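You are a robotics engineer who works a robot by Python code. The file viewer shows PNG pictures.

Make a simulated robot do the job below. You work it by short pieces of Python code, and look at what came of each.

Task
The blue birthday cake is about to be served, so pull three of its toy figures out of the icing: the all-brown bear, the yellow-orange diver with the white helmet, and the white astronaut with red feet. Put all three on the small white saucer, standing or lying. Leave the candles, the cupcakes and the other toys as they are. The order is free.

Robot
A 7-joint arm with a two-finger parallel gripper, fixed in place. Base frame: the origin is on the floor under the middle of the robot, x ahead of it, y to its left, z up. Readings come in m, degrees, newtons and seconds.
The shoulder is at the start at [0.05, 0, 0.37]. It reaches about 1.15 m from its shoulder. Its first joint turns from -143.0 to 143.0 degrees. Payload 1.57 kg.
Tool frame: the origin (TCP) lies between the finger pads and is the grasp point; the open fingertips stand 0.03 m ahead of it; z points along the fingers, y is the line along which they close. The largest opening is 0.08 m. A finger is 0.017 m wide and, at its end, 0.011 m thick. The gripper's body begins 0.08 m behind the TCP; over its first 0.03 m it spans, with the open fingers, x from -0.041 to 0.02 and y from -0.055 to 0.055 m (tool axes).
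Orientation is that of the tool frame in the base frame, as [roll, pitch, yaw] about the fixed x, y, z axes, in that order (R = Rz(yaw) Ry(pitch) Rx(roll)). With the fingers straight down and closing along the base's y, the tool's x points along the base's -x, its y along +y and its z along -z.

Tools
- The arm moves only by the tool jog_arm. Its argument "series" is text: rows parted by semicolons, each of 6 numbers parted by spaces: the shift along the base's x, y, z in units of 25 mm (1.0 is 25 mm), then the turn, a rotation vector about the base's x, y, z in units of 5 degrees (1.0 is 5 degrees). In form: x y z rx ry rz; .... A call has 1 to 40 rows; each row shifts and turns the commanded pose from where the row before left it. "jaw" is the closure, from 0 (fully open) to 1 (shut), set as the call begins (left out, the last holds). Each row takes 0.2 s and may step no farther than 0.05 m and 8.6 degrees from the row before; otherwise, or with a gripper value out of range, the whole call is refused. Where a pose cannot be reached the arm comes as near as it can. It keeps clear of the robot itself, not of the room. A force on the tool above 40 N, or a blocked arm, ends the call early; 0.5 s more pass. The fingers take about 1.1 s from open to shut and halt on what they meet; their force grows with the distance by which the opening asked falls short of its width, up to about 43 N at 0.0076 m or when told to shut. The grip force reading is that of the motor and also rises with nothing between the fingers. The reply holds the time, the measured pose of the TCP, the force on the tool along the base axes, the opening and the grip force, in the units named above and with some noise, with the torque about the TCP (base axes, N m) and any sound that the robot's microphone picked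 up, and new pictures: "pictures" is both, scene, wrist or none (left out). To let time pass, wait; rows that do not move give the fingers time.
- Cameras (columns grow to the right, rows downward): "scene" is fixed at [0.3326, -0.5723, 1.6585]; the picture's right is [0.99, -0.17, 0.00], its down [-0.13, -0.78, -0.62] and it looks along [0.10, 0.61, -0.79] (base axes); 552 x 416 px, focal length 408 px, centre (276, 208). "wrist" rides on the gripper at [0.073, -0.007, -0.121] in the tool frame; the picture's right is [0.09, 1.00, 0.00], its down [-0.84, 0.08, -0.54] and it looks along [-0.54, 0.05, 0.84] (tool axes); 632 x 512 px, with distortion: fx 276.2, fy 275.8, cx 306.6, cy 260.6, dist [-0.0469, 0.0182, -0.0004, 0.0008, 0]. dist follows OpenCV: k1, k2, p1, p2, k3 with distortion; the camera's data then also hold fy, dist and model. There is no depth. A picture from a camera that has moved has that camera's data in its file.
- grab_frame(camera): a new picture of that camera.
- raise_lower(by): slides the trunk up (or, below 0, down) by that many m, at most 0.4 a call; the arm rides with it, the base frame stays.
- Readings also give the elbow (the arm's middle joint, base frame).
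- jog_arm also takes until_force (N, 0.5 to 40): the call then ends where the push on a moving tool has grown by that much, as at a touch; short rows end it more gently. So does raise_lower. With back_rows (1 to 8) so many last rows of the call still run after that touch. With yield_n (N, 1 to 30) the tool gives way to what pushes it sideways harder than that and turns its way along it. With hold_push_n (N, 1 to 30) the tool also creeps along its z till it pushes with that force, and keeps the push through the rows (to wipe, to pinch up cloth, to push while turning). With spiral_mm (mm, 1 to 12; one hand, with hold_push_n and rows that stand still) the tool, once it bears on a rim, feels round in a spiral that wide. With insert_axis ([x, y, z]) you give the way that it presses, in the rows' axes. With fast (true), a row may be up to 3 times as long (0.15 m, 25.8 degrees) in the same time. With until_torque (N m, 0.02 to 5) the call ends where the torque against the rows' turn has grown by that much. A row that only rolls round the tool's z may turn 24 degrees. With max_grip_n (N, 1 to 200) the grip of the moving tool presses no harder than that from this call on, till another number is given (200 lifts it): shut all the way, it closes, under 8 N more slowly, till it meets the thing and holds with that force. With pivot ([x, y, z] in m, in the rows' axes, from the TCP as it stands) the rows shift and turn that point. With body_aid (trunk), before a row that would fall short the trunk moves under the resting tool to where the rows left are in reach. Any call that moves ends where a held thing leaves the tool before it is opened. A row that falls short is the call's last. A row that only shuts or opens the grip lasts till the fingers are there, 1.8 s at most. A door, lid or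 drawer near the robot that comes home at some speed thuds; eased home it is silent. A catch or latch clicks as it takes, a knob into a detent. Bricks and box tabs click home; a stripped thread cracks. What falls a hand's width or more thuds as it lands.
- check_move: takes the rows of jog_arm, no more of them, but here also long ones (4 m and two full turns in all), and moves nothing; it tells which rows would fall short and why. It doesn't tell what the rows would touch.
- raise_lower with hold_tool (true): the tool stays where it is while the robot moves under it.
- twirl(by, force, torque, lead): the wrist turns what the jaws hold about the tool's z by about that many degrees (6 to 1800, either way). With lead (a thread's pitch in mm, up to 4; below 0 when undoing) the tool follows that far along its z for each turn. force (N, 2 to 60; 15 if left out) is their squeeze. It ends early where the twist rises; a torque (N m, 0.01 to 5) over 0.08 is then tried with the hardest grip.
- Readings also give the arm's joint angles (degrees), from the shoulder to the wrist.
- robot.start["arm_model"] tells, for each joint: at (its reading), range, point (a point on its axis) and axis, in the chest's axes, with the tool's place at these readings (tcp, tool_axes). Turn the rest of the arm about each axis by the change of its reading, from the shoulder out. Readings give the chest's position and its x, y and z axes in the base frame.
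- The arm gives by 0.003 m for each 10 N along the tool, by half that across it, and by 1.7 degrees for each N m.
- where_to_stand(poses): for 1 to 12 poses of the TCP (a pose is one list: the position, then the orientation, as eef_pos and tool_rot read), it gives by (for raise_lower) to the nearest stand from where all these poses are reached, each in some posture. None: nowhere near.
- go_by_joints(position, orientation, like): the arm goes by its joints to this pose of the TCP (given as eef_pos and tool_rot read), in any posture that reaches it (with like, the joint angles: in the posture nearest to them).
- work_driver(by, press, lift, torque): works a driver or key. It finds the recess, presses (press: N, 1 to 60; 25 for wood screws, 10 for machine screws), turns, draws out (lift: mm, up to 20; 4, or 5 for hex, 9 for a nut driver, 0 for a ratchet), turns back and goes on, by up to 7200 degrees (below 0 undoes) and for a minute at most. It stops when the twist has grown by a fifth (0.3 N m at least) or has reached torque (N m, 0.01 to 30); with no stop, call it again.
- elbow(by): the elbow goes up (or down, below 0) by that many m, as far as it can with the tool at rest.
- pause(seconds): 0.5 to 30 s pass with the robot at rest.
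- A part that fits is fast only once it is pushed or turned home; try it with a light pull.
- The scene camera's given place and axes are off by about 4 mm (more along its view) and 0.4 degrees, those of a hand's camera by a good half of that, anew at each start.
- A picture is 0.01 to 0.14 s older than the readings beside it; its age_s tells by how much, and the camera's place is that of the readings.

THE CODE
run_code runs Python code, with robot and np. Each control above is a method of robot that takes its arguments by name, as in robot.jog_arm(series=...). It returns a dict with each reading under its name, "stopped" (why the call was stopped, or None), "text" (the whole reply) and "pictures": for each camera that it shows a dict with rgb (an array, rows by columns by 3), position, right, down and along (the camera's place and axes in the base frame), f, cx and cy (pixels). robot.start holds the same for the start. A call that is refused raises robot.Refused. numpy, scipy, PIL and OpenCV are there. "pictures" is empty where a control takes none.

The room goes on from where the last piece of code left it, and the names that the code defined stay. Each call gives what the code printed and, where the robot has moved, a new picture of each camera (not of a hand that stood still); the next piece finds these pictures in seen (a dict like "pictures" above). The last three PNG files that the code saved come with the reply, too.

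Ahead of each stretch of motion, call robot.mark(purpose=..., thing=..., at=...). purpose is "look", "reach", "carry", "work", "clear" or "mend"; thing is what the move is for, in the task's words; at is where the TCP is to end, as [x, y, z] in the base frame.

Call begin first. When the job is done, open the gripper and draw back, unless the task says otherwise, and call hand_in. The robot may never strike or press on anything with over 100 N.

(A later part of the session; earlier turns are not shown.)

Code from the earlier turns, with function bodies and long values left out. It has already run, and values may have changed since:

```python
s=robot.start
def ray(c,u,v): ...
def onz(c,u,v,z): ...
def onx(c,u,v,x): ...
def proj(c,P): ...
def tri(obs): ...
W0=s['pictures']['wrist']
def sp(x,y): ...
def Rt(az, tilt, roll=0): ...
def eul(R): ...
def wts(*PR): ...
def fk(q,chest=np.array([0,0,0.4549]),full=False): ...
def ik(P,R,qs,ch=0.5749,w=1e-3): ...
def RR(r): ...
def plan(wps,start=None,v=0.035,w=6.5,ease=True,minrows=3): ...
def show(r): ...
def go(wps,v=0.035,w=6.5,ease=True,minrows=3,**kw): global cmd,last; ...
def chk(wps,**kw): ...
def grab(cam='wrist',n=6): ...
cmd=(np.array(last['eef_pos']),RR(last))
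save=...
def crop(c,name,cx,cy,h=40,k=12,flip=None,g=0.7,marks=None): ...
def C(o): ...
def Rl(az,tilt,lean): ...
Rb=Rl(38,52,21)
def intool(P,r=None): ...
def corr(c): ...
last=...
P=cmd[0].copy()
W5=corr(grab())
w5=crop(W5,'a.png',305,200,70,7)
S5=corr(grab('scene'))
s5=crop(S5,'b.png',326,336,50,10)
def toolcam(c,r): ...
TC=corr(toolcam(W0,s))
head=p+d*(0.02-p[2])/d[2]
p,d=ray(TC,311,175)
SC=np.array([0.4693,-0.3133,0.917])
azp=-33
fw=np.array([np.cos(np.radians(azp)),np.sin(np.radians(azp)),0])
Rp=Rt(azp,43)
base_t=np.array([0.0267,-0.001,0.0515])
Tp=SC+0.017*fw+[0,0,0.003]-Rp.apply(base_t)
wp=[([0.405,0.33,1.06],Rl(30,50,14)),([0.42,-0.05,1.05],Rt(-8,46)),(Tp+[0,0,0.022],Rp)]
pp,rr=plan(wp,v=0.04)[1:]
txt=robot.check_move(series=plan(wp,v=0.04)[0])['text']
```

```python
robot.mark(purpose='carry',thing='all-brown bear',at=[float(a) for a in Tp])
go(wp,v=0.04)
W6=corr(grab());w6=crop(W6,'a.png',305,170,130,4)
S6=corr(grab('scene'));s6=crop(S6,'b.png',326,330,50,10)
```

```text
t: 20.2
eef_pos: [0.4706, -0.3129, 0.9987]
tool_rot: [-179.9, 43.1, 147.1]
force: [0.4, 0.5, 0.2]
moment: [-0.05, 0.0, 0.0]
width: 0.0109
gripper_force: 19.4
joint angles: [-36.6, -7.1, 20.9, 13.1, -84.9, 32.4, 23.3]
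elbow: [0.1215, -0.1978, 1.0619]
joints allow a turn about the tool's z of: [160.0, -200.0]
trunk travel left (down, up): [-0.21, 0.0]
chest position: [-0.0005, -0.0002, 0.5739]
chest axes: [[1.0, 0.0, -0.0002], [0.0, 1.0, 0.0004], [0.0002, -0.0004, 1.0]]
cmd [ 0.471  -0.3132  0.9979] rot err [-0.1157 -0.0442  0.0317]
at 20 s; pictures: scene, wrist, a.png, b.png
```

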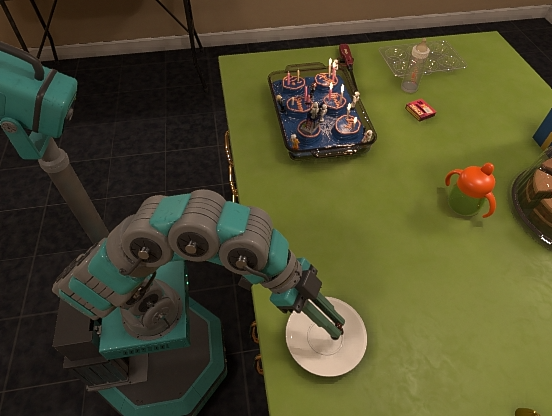

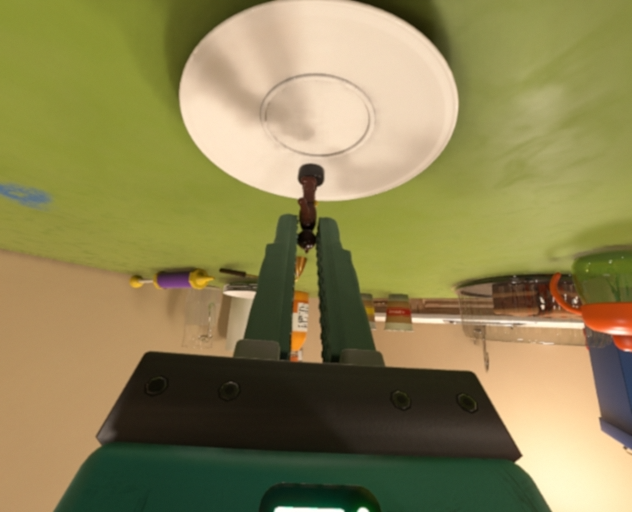

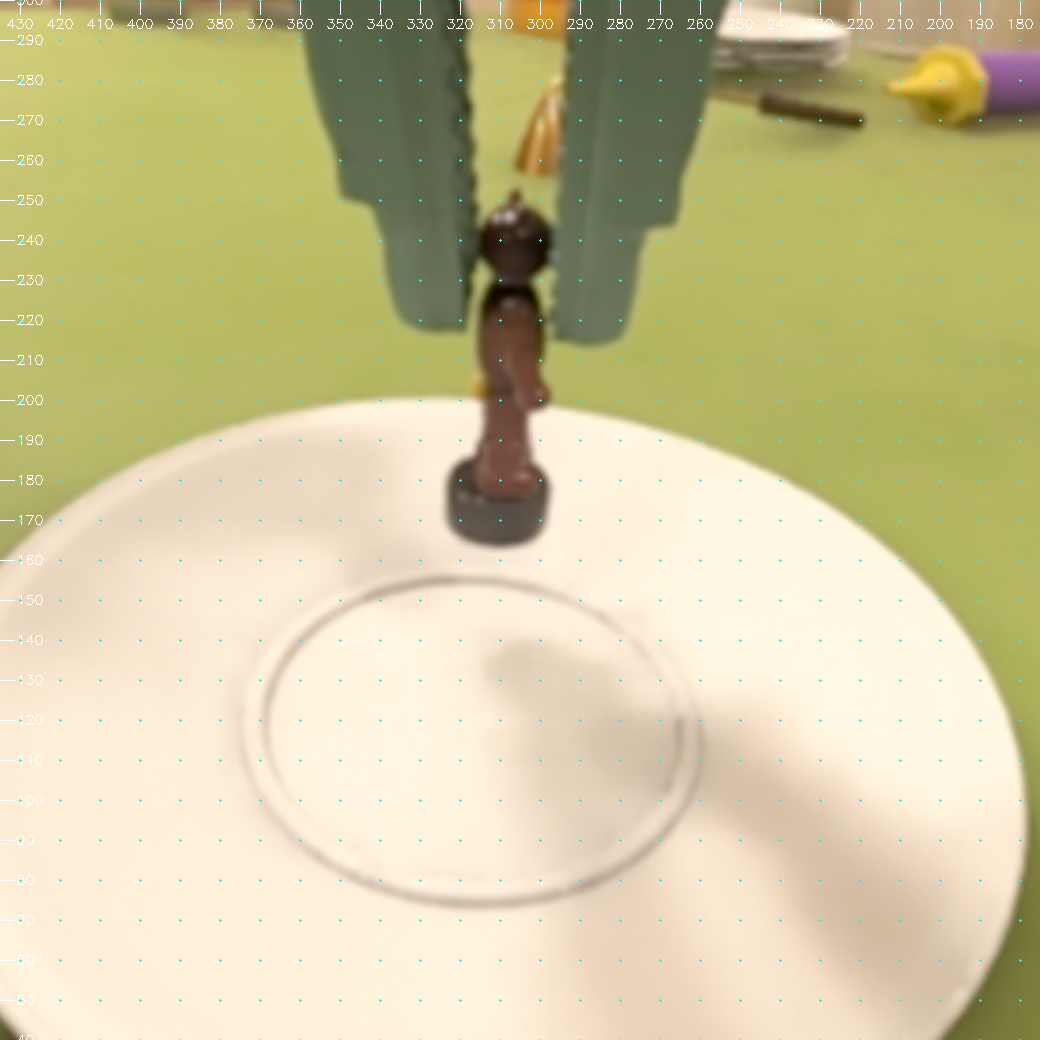

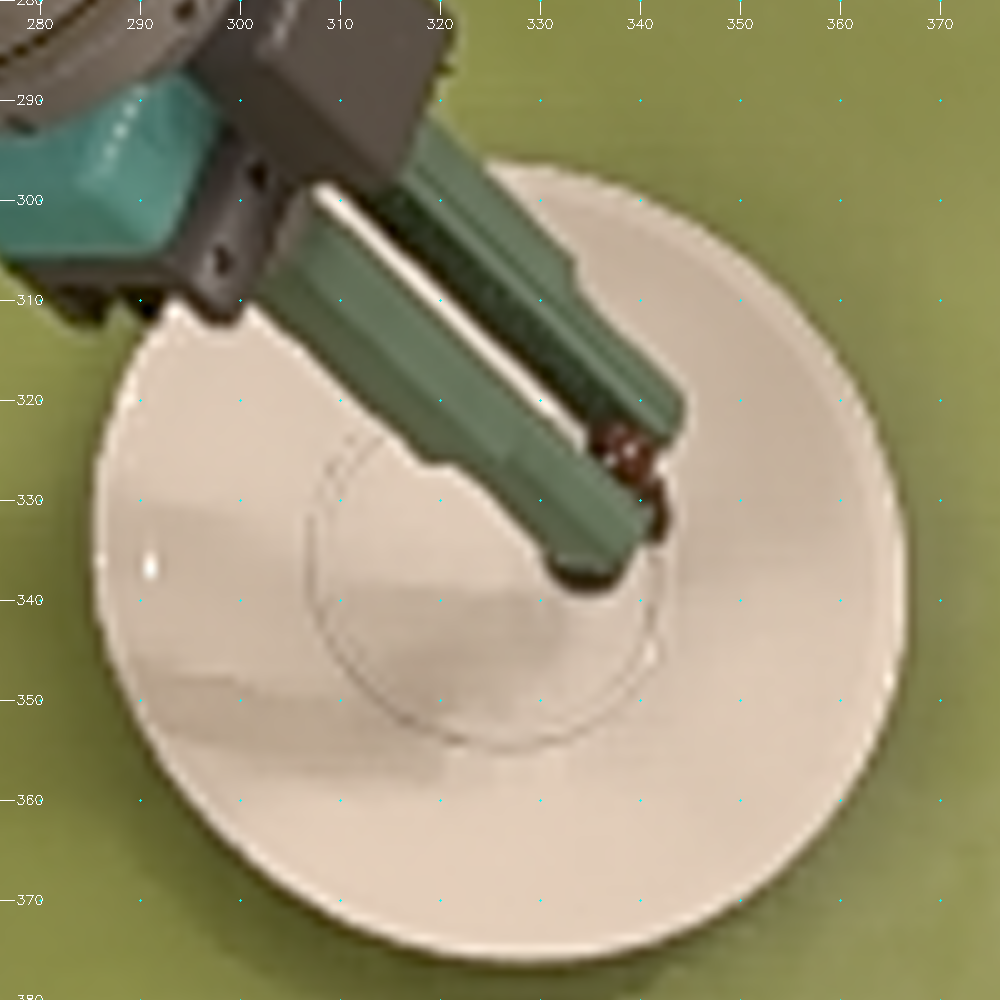

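```python
def circ(P):
    P=np.array(P)[:,:2];A=np.c_[2*P,np.ones(len(P))];b=(P**2).sum(1);x=np.linalg.lstsq(A,b,rcond=None)[0];return x[:2],np.sqrt(x[2]+x[:2]@x[:2])
for z in(0.912,0.915,0.918,0.921,0.924):
    print(z,circ([onz(*w6(X,Y),z) for X,Y in[(264,715),(330,613),(455,580),(600,612),(681,735),(290,790),(670,785)]]),circ([onz(*w6(X,Y),z) for X,Y in[(241,720),(330,862),(480,905),(630,860),(702,740)]]))
print('head',tri([w6(515,242),s6(622,452)]),'base',tri([w6(498,500),s6(587,547)]))
print(np.array(last['eef_pos'])+RR(last).apply(base_t))
```

```text
0.912 (array([ 0.478, -0.318]), np.float64(0.031863196179686935)) (array([ 0.4783, -0.3179]), np.float64(0.03524982454317459))
0.915 (array([ 0.475 , -0.3162]), np.float64(0.03109355375988578)) (array([ 0.4753, -0.3162]), np.float64(0.03439837950590302))
0.918 (array([ 0.472 , -0.3145]), np.float64(0.030323911340085233)) (array([ 0.4722, -0.3144]), np.float64(0.03354693446862332))
0.921 (array([ 0.469 , -0.3128]), np.float64(0.02955426892029661)) (array([ 0.4692, -0.3127]), np.float64(0.03269548943135438))
0.924 (array([ 0.466 , -0.3111]), np.float64(0.02878462650048712)) (array([ 0.4662, -0.311 ]), np.float64(0.03184404439407962))
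head (array([ 0.4835, -0.3219,  0.986 ]), [0.0009, 0.0009]) base (array([ 0.4825, -0.3219,  0.9445]), [0.0003, 0.0003])
[ 0.4832 -0.3223  0.9429]
at 20 s; pictures: none, as the robot has not moved
```

```python
def lower(fast,slow,f=1.5,dxy=(0,0)):
    global last,cmd
    n=max(1,int(np.ceil(fast/0.0045)))
    rows=[[dxy[0]/n,dxy[1]/n,-fast/n]]*n+[[0,0,-0.0008]]*int(slow/0.0008)
    last=robot.jog_arm(series='; '.join('%.4f %.4f %.4f 0 0 0'%tuple(np.array(r)/0.025) for r in rows),until_force=f)
    cmd=(np.array(last['eef_pos']),cmd[1]) if last['stopped'] else (cmd[0]+np.sum(rows,0),cmd[1])
    print(last['text'])
lower(0.016,0.013)
W7=corr(grab());w7=crop(W7,'a.png',305,190,90,5)
```

```text
t: 23.6
eef_pos: [0.4712, -0.3135, 0.9766]
tool_rot: [-179.9, 43.1, 147.1]
force: [-0.3, -0.1, -0.2]
moment: [-0.02, 0.01, 0.02]
width: 0.0109
gripper_force: 19.2
joint angles: [-35.0, -8.2, 22.8, 14.9, -87.9, 32.0, 27.1]
elbow: [0.1117, -0.21, 1.0466]
joints allow a turn about the tool's z of: [150.0, -200.0]
trunk travel left (down, up): [-0.21, 0.0]
chest position: [-0.0005, -0.0003, 0.5742]
chest axes: [[1.0, 0.0, -0.0001], [0.0, 1.0, 0.0005], [0.0001, -0.0005, 1.0]]
stopped in row 14: the force on the tool changed by as much as was asked; the commanded pose now lies on the row's line, as far along as the tool got
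at 24 s; pictures: scene, wrist, a.png
```

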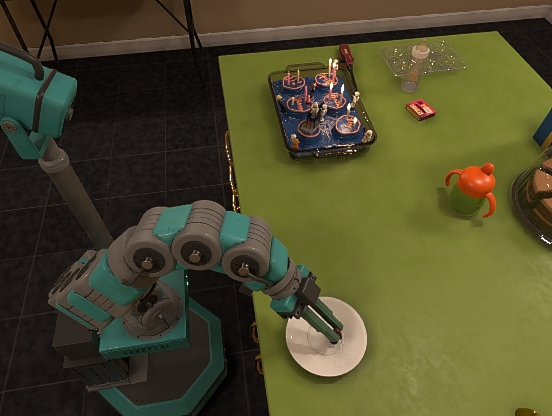

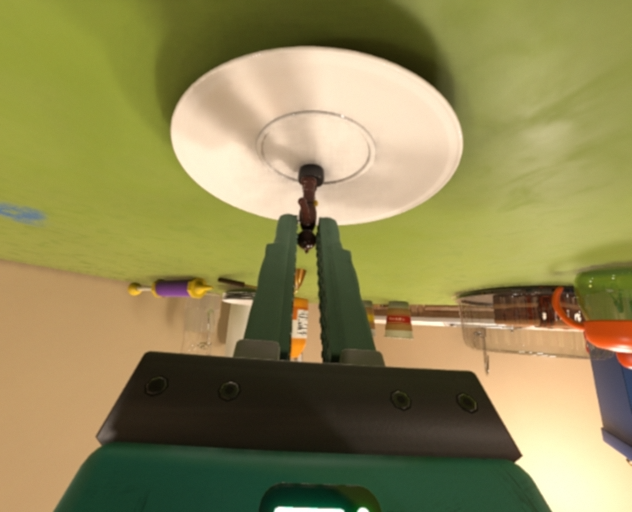

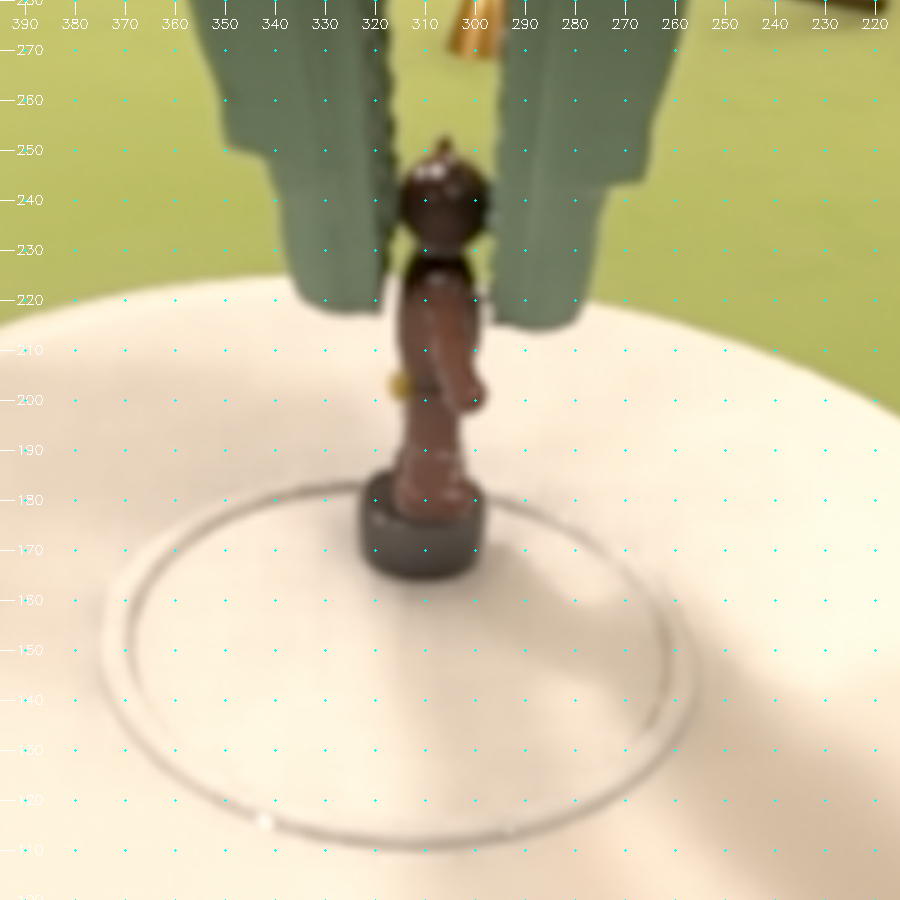

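```python
P=cmd[0].copy()
back=P-0.025*fw+[0,0,0.035]
robot.mark(purpose='clear',thing='all-brown bear',at=[float(a) for a in back])
last=robot.jog_arm(series='0 0 0 0 0 0',jaw=1-0.034/0.08);print(last['width'])
wp=[(back,Rp),([0.425,-0.2,1.035],Rt(-15,46)),([0.425,0.105,1.035],Rt(25,50))]
ser,pp,rr=plan(wp,v=0.036)
print(robot.check_move(series=ser)['text']);print(pp[:6])
go([(back,Rp)],v=0.02)
robot.mark(purpose='reach',thing='yellow-orange diver with the white helmet',at=[0.485,0.15,0.995])
go(wp[1:],v=0.04)
W8=corr(grab());S8=corr(grab('scene'))
save(W8,'a.png',flip=True)
w8=crop(W8,'b.png',*proj(W8,[.5,.158,.975]),50,10)
s8=crop(S8,'c.png',297,141,20,24)
```

```text
0.034
every row is in reach
[[ 0.4712 -0.3135  0.9766]
 [ 0.4648 -0.3113  0.988 ]
 [ 0.4529 -0.303   1.0081]
 [ 0.4409 -0.2816  1.0212]
 [ 0.4307 -0.2466  1.0304]
 [ 0.4253 -0.2087  1.0348]]
t: 25.7
eef_pos: [0.4506, -0.2987, 1.0107]
tool_rot: [-180.0, 43.1, 147.2]
force: [0.5, 0.7, -0.8]
moment: [0.01, -0.02, 0.02]
width: 0.034
gripper_force: 0.0
joint angles: [-37.9, -8.0, 19.5, 13.9, -84.1, 33.5, 25.5]
elbow: [0.1042, -0.1948, 1.0695]
joints allow a turn about the tool's z of: [160.0, -200.0]
trunk travel left (down, up): [-0.21, 0.0]
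chest position: [-0.0006, -0.0002, 0.5742]
chest axes: [[1.0, 0.0, -0.0001], [0.0, 1.0, 0.0004], [0.0001, -0.0004, 1.0]]
cmd [ 0.4502 -0.2999  1.0116] rot err [-0.0543 -0.084   0.2   ]
t: 29.3
eef_pos: [0.4257, 0.1044, 1.0356]
tool_rot: [-179.7, 50.1, -154.5]
force: [0.8, 0.2, 0.0]
moment: [0.04, 0.0, 0.02]
width: 0.034
gripper_force: 0.1
joint angles: [-63.8, -9.9, 13.1, 19.4, -54.3, 28.5, 23.3]
elbow: [0.1135, -0.1403, 1.0814]
joints allow a turn about the tool's z of: [200.0, -210.0]
trunk travel left (down, up): [-0.21, 0.0]
chest position: [0.0004, -0.0012, 0.5752]
chest axes: [[1.0, 0.0, 0.0], [0.0, 1.0, -0.0003], [0.0, 0.0003, 1.0]]
cmd [0.425 0.105 1.035] rot err [-0.1316 -0.1726  0.27  ]
at 29 s; pictures: scene, wrist, a.png, b.png, c.png
```

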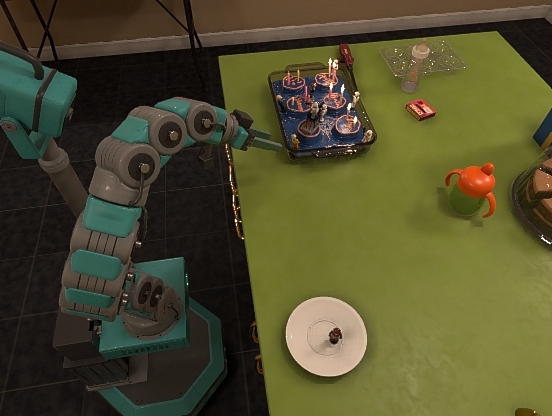

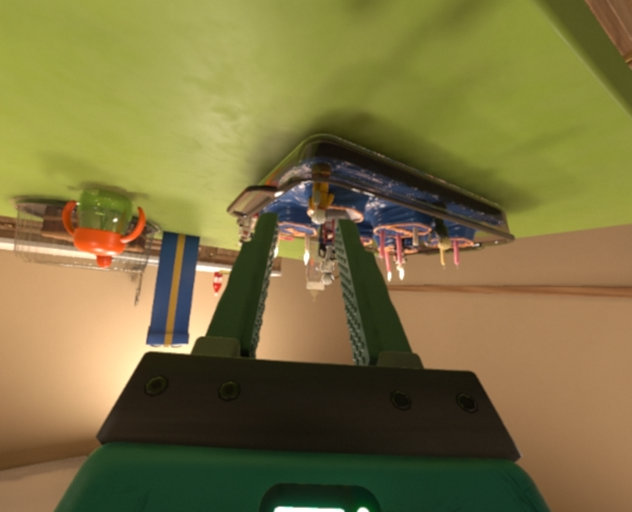

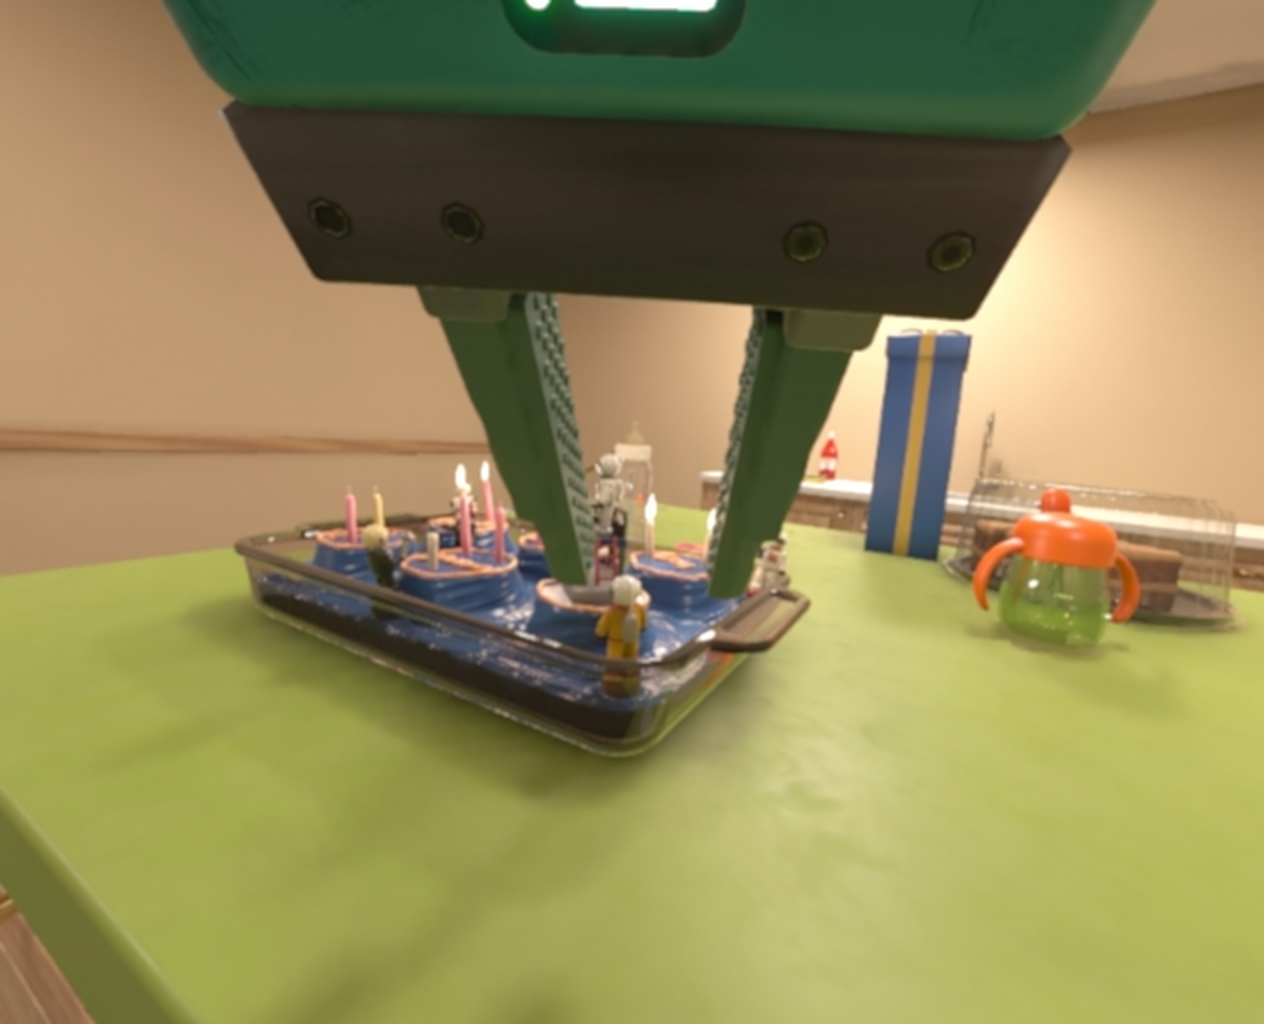

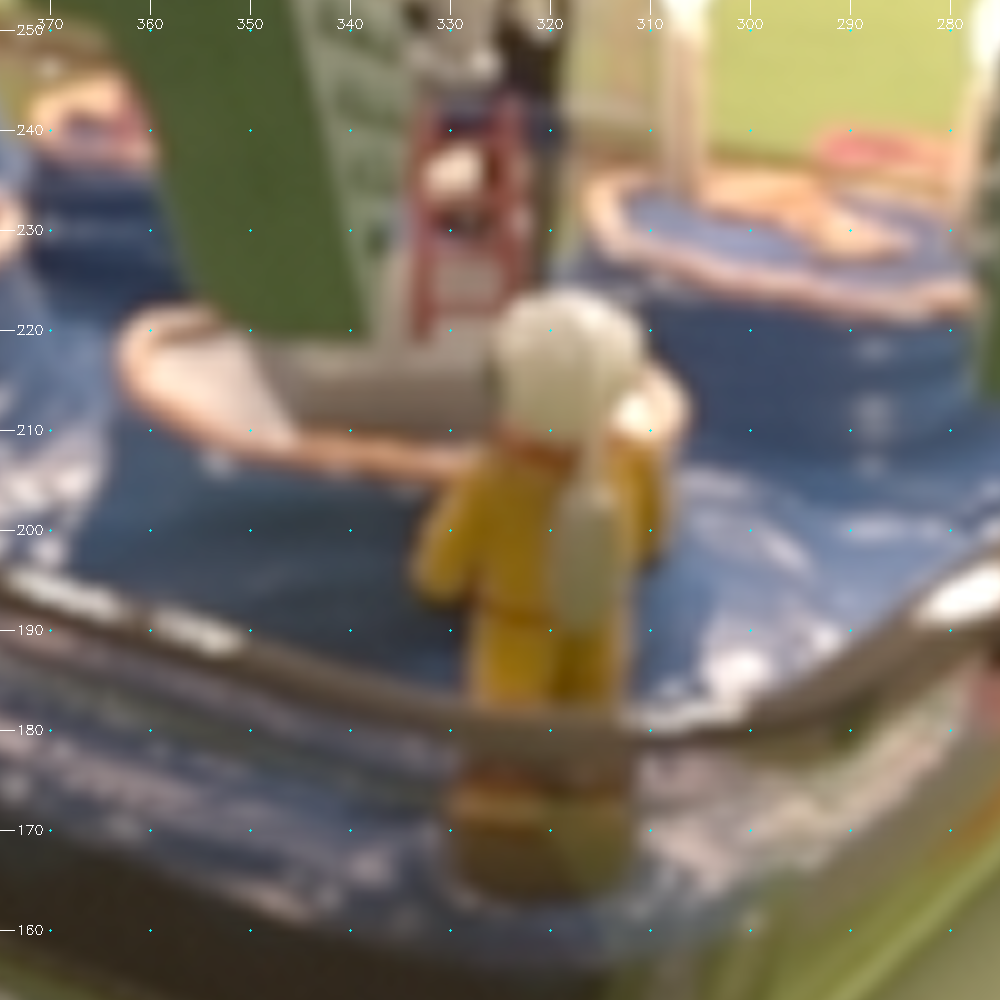

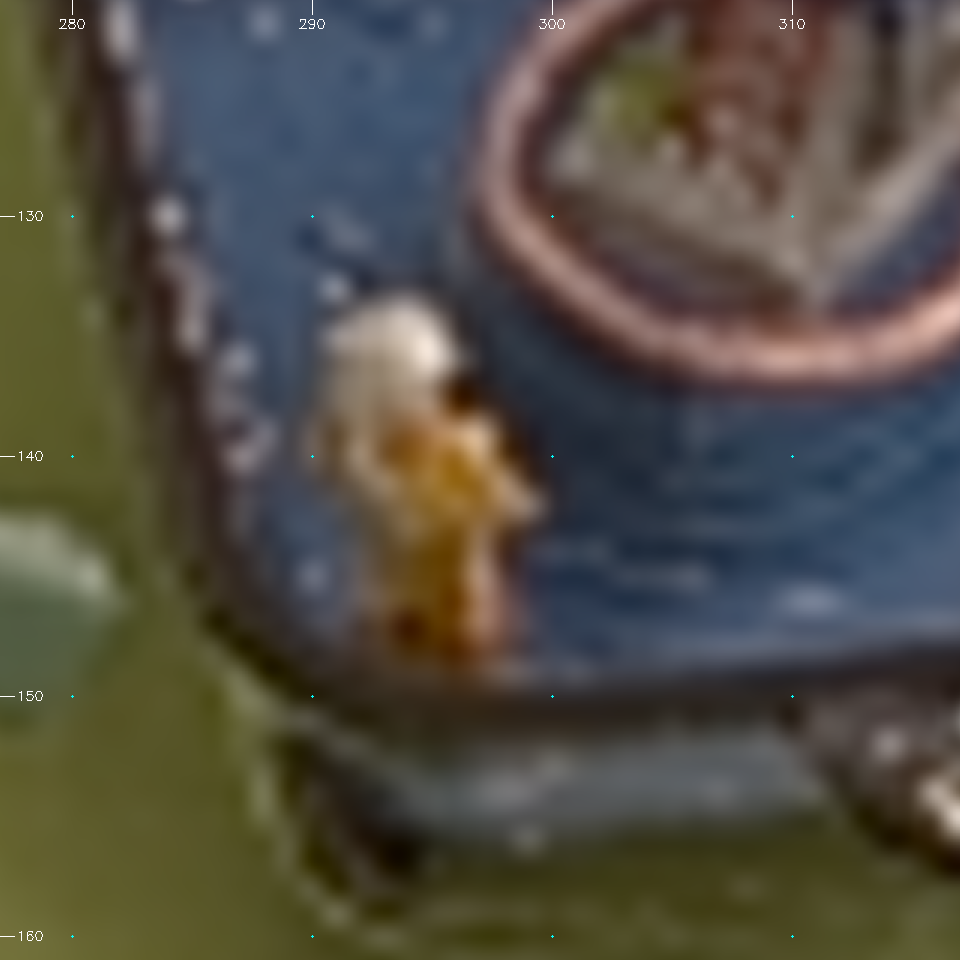

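```python
print('head',tri([w8(568,365),s8(392,358)]))
print('torso',tri([w8(552,530),s8(420,475)]))
print('feet',tri([w8(545,800),s8(450,640)]))
print('rhand',tri([w8(645,550),s8(520,505)]))
for X,Y in[(100,608),(300,668),(450,708),(600,728),(750,715),(900,640)]: print(onz(*w8(X,Y),0.961))
for X,Y in[(120,220),(205,580),(300,685),(450,712),(700,690)]: print(onz(*s8(X,Y),0.961))
wa=crop(W8,'a.png',248,225,30,16)
sa=crop(S8,'b.png',362,130,22,22)
```

```text
head (array([0.4994, 0.1536, 0.99  ]), [0.0019, 0.0019])
torso (array([0.503 , 0.1554, 0.9732]), [0.001, 0.001])
feet (array([0.5076, 0.1572, 0.9467]), [0.0019, 0.0019])
rhand (array([0.5129, 0.1517, 0.97  ]), [0.0017, 0.0017])
[0.4868 0.191  0.961 ]
[0.4872 0.1693 0.961 ]
[0.4883 0.1547 0.961 ]
[0.4927 0.1428 0.961 ]
[0.503 0.134 0.961]
[0.5269 0.1308 0.961 ]
[0.4823 0.2141 0.961 ]
[0.4812 0.158  0.961 ]
[0.4879 0.1412 0.961 ]
[0.5023 0.1348 0.961 ]
[0.5281 0.1337 0.961 ]
at 29 s; pictures: a.png, b.png
```

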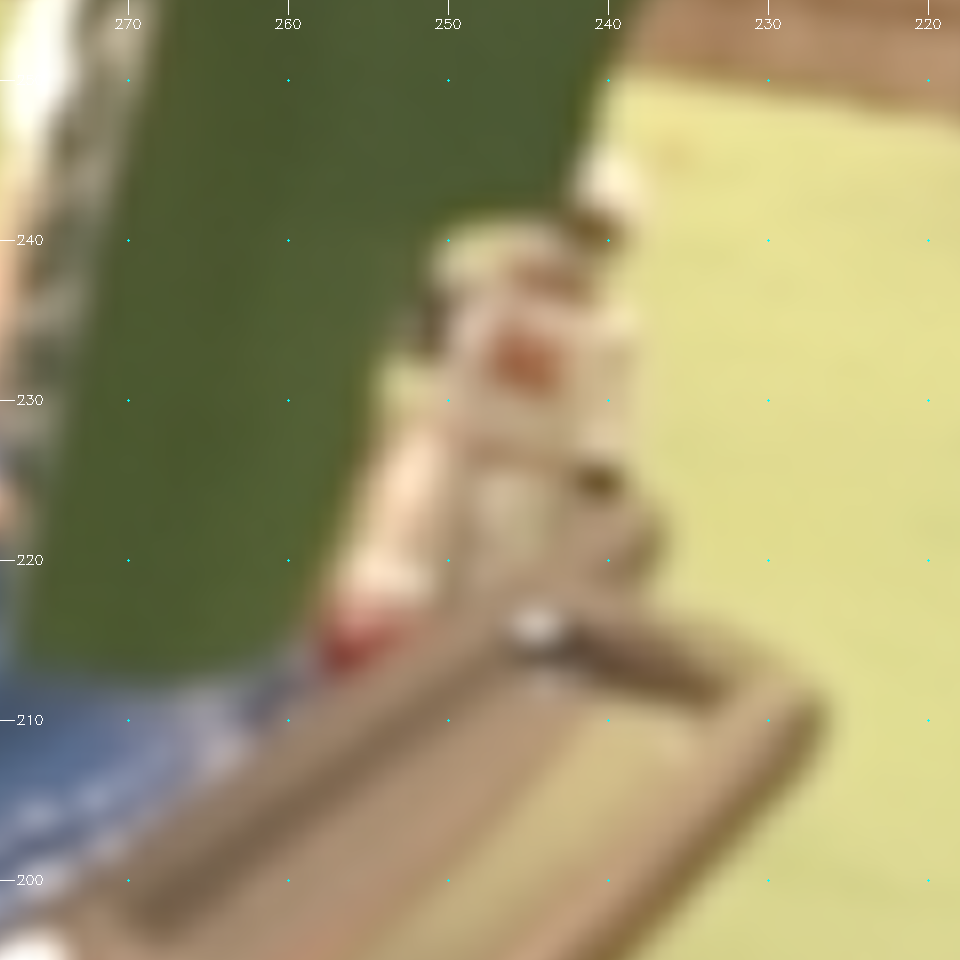

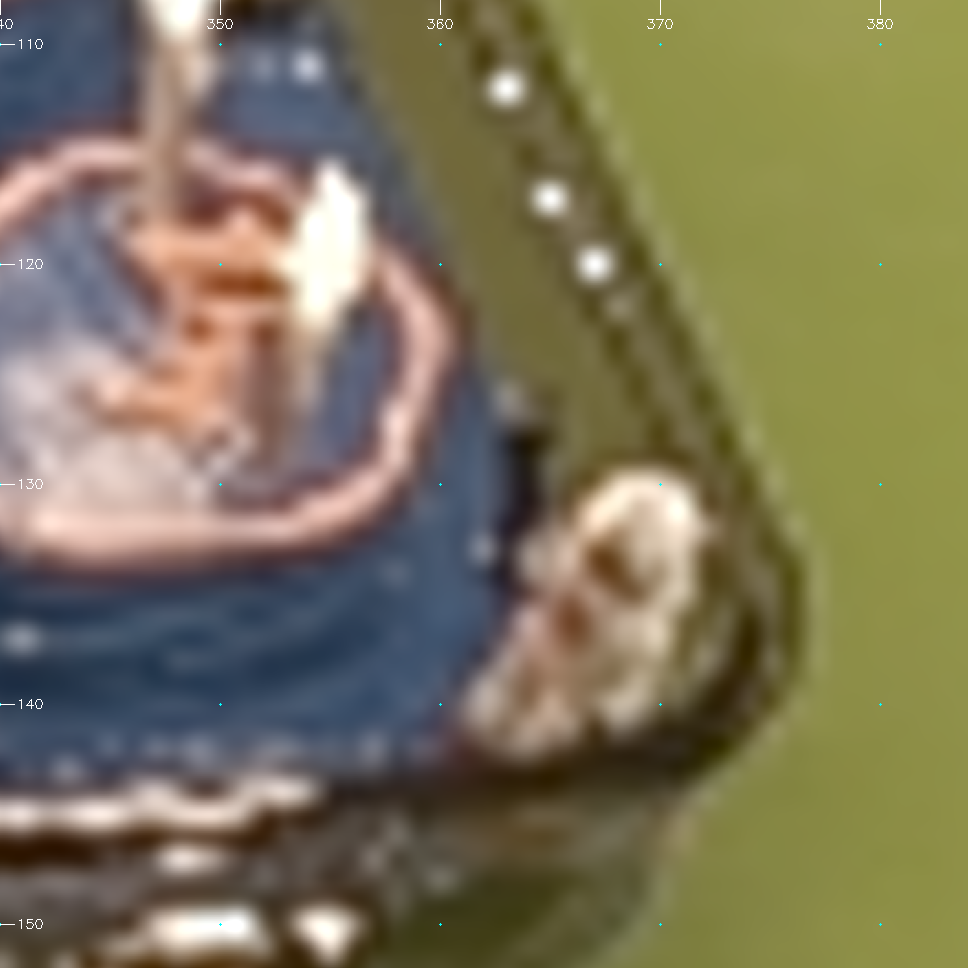

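```python
Rd=Rl(47,55,2)
Gd=np.array([0.5010,0.1545,0.982])
Td=Gd-Rd.apply([0,0,0.021]);pre=Td-Rd.apply([0,0,0.032]);print(Td,pre)
chk([(pre,Rd),(Td,Rd),(Td+[-.004,-.003,.045],Rd)])
robot.mark(purpose='reach',thing='yellow-orange diver with the white helmet',at=[float(a) for a in Td])
go([(pre,Rd)],v=0.02,w=5.5,jaw=1-0.038/0.08)
W9=corr(grab());S9=corr(grab('scene'))
w9=crop(W9,'a.png',305,205,55,9)
save(W9,'b.png',flip=True)
```

```text
[0.489  0.1422 0.994 ] [0.4706 0.1235 1.0124]
8 rows every row is in reach
t: 31.7
eef_pos: [0.4722, 0.1238, 1.0124]
tool_rot: [-176.1, 55.0, -129.8]
force: [1.1, -0.1, 0.1]
moment: [-0.01, 0.02, 0.01]
width: 0.038
gripper_force: 0.0
joint angles: [-67.5, -11.8, 23.7, 18.7, -63.0, 26.6, 2.0]
elbow: [0.1938, -0.1813, 1.033]
joints allow a turn about the tool's z of: [230.0, -190.0]
trunk travel left (down, up): [-0.21, 0.0]
chest position: [0.0007, -0.0013, 0.5755]
chest axes: [[1.0, 0.0, -0.0005], [0.0, 1.0, -0.0001], [0.0005, 0.0001, 1.0]]
cmd [0.4706 0.1235 1.0124] rot err [-0.1152 -0.215   0.006 ]
at 32 s; pictures: scene, wrist, a.png, b.png
```

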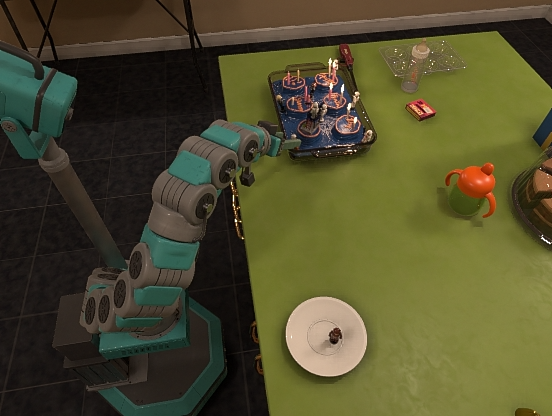

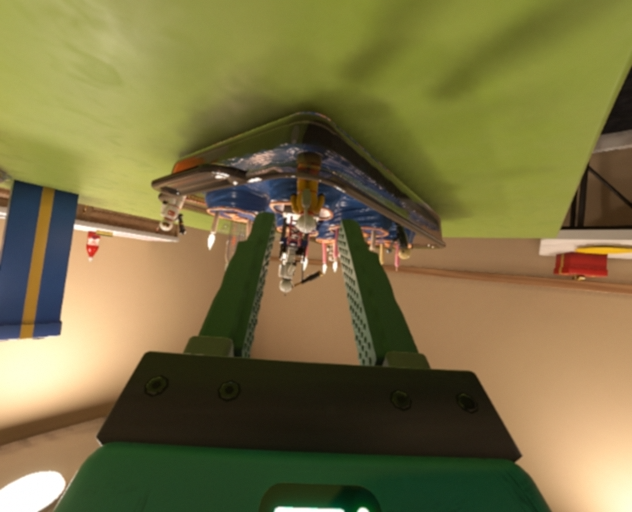

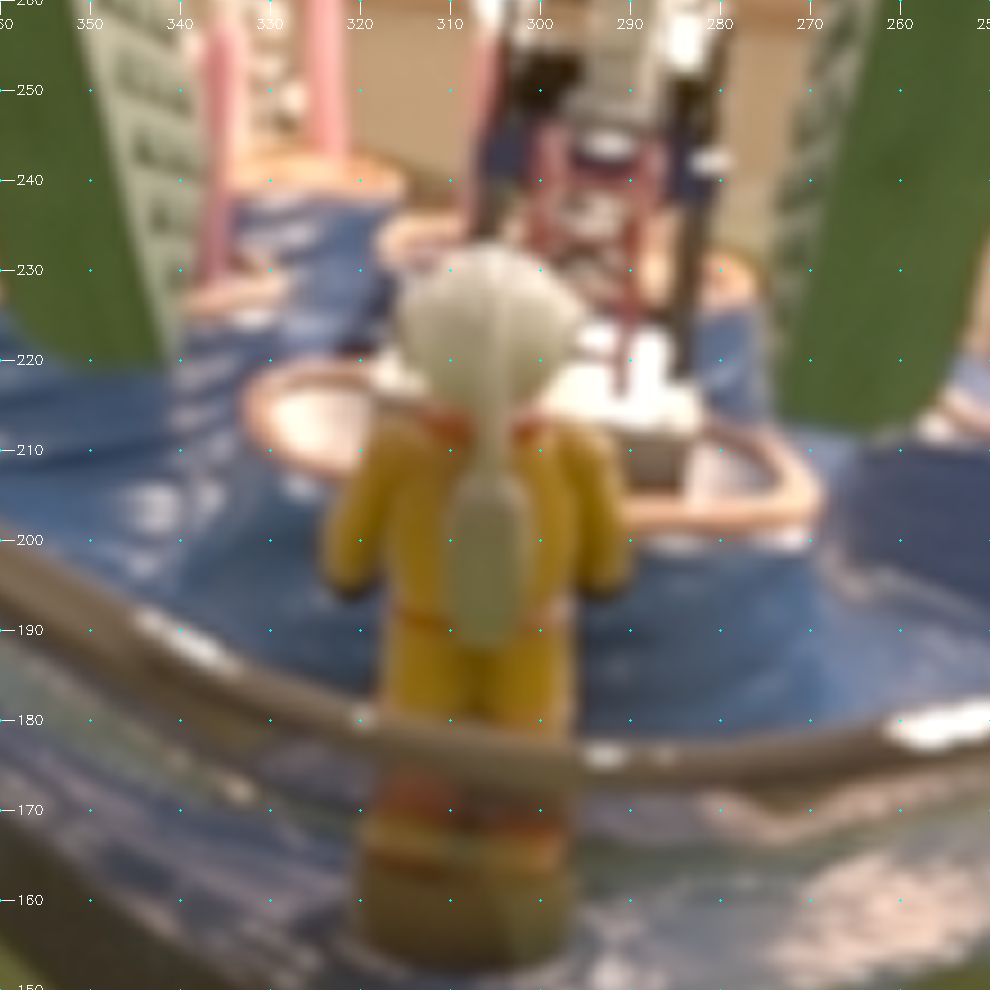

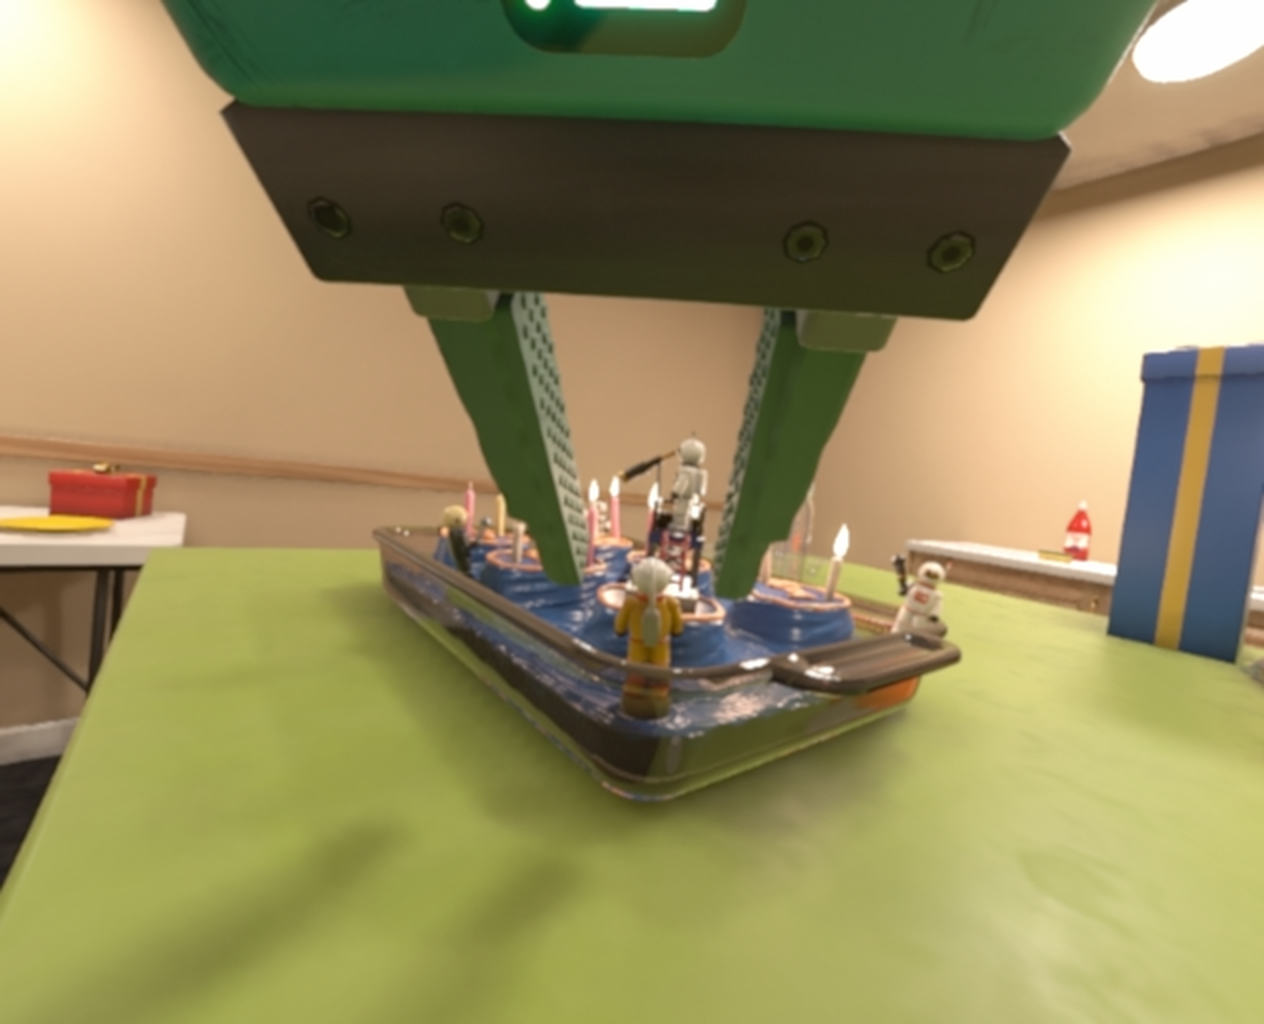

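```python
for n,o in [('head',[w8(568,365),w9(490,335),s8(392,358)]),('belt',[w8(548,615),w9(478,620)]),('base',[w8(540,845),w9(464,905)])]:
    X,e=tri(o);X2,e2=tri(o[:2]);print(n,X,e,intool(X),X2,e2,intool(X2))
wb=crop(W9,'a.png',180,212,40,12)
```

```text
head [0.4998 0.1535 0.9898] [0.0016, 0.0008, 0.0022] [-0.0047  0.0009  0.0462] [0.4992 0.1519 0.9893] [0.0005, 0.0005] [-0.0034  0.0003  0.0451]
belt [0.503  0.1541 0.966 ] [0.0012, 0.0012] [ 0.0133 -0.0001  0.0619] [0.503  0.1541 0.966 ] [0.0012, 0.0012] [ 0.0133 -0.0001  0.0619]
base [0.5061 0.1551 0.9428] [0.0009, 0.0009] [ 0.0308 -0.0008  0.0776] [0.5061 0.1551 0.9428] [0.0009, 0.0009] [ 0.0308 -0.0008  0.0776]
at 32 s; pictures: a.png
```

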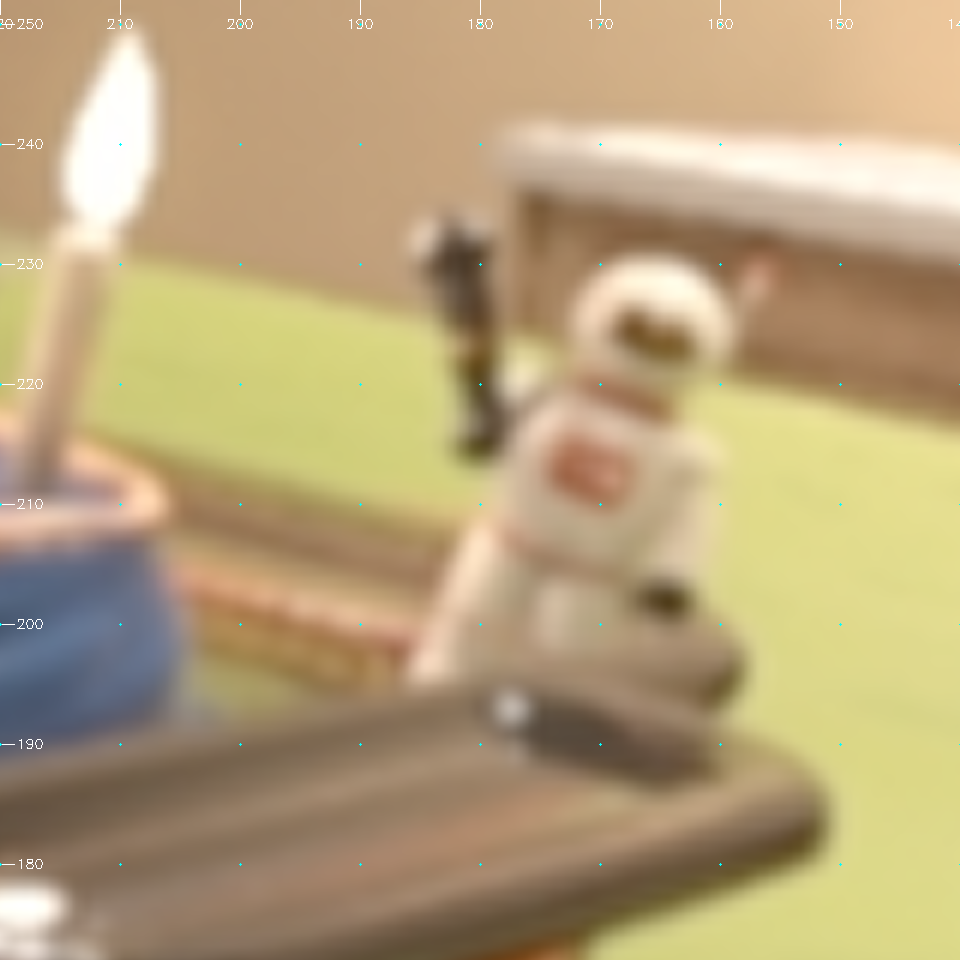

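```python
go([(cmd[0]+Rd.apply([0.0008,-0.0006,0.033]),Rd)],v=0.008,until_force=4)
W10=corr(grab());w10=crop(W10,'a.png',305,220,55,9)
print(intool([0.4995,0.1527,0.9895]))
```

```text
t: 33.7
eef_pos: [0.4899, 0.1427, 0.991]
tool_rot: [-176.1, 55.0, -129.8]
force: [1.0, 0.3, -0.9]
moment: [0.0, -0.01, -0.01]
width: 0.038
gripper_force: 0.1
joint angles: [-64.8, -10.9, 25.7, 19.2, -64.5, 25.1, 2.0]
elbow: [0.2078, -0.1672, 1.0215]
joints allow a turn about the tool's z of: [230.0, -190.0]
trunk travel left (down, up): [-0.21, 0.0]
chest position: [0.0007, -0.0013, 0.5755]
chest axes: [[1.0, 0.0, -0.0006], [0.0, 1.0, -0.0002], [0.0006, 0.0002, 1.0]]
cmd [0.4897 0.142  0.9928] rot err [-0.1152 -0.215   0.006 ]
[-0.0067 -0.0001  0.0122]
at 34 s; pictures: scene, wrist, a.png
```

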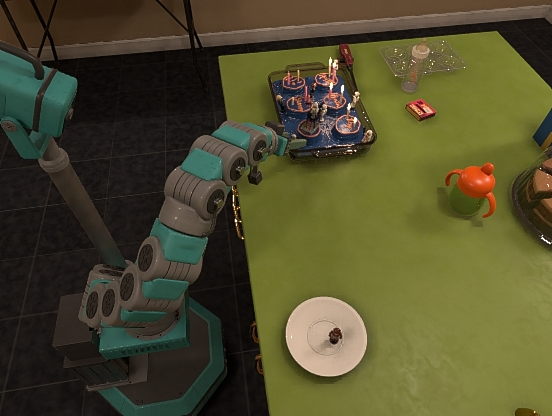

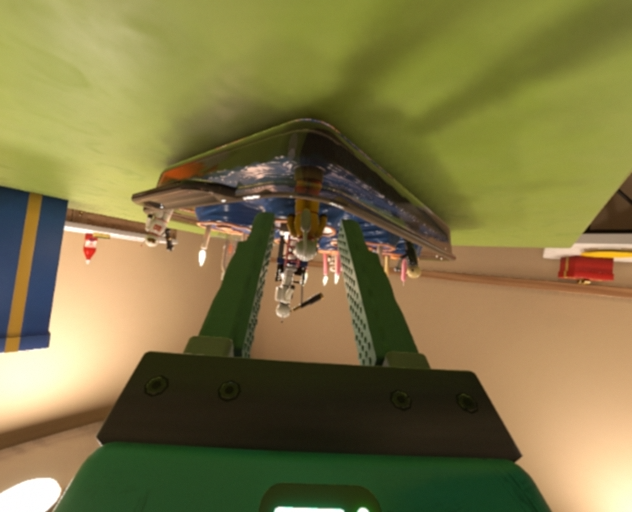

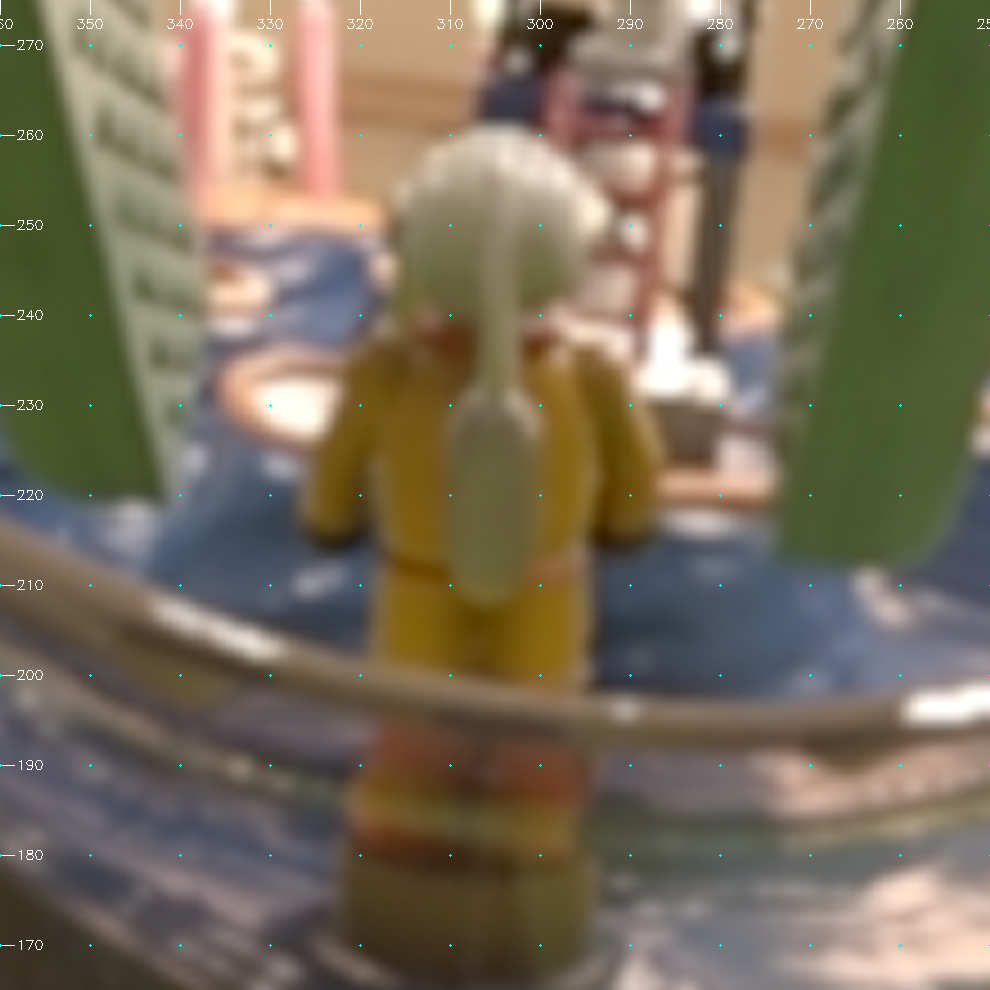

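```python
last=robot.jog_arm(series='0 0 0 0 0 0',jaw=1,max_grip_n=22);print(last['text'])
W11=corr(grab());w11=crop(W11,'a.png',305,220,60,8)
wc=crop(W11,'b.png',170,228,40,12)
```

```text
t: 34.9
eef_pos: [0.4899, 0.1429, 0.9909]
tool_rot: [-176.0, 54.8, -129.5]
force: [0.0, 0.7, 1.0]
mean force: [0.11, -0.29, 0.18]
moment: [0.02, -0.04, 0.03]
width: 0.0224
gripper_force: 20.4
joint angles: [-65.1, -10.9, 25.7, 19.1, -64.3, 25.2, 1.5]
elbow: [0.2084, -0.1688, 1.0203]
joints allow a turn about the tool's z of: [230.0, -190.0]
trunk travel left (down, up): [-0.21, 0.0]
chest position: [0.0007, -0.0013, 0.5755]
chest axes: [[1.0, 0.0, -0.0005], [0.0, 1.0, -0.0001], [0.0005, 0.0001, 1.0]]
at 35 s; pictures: scene, wrist, a.png, b.png
```

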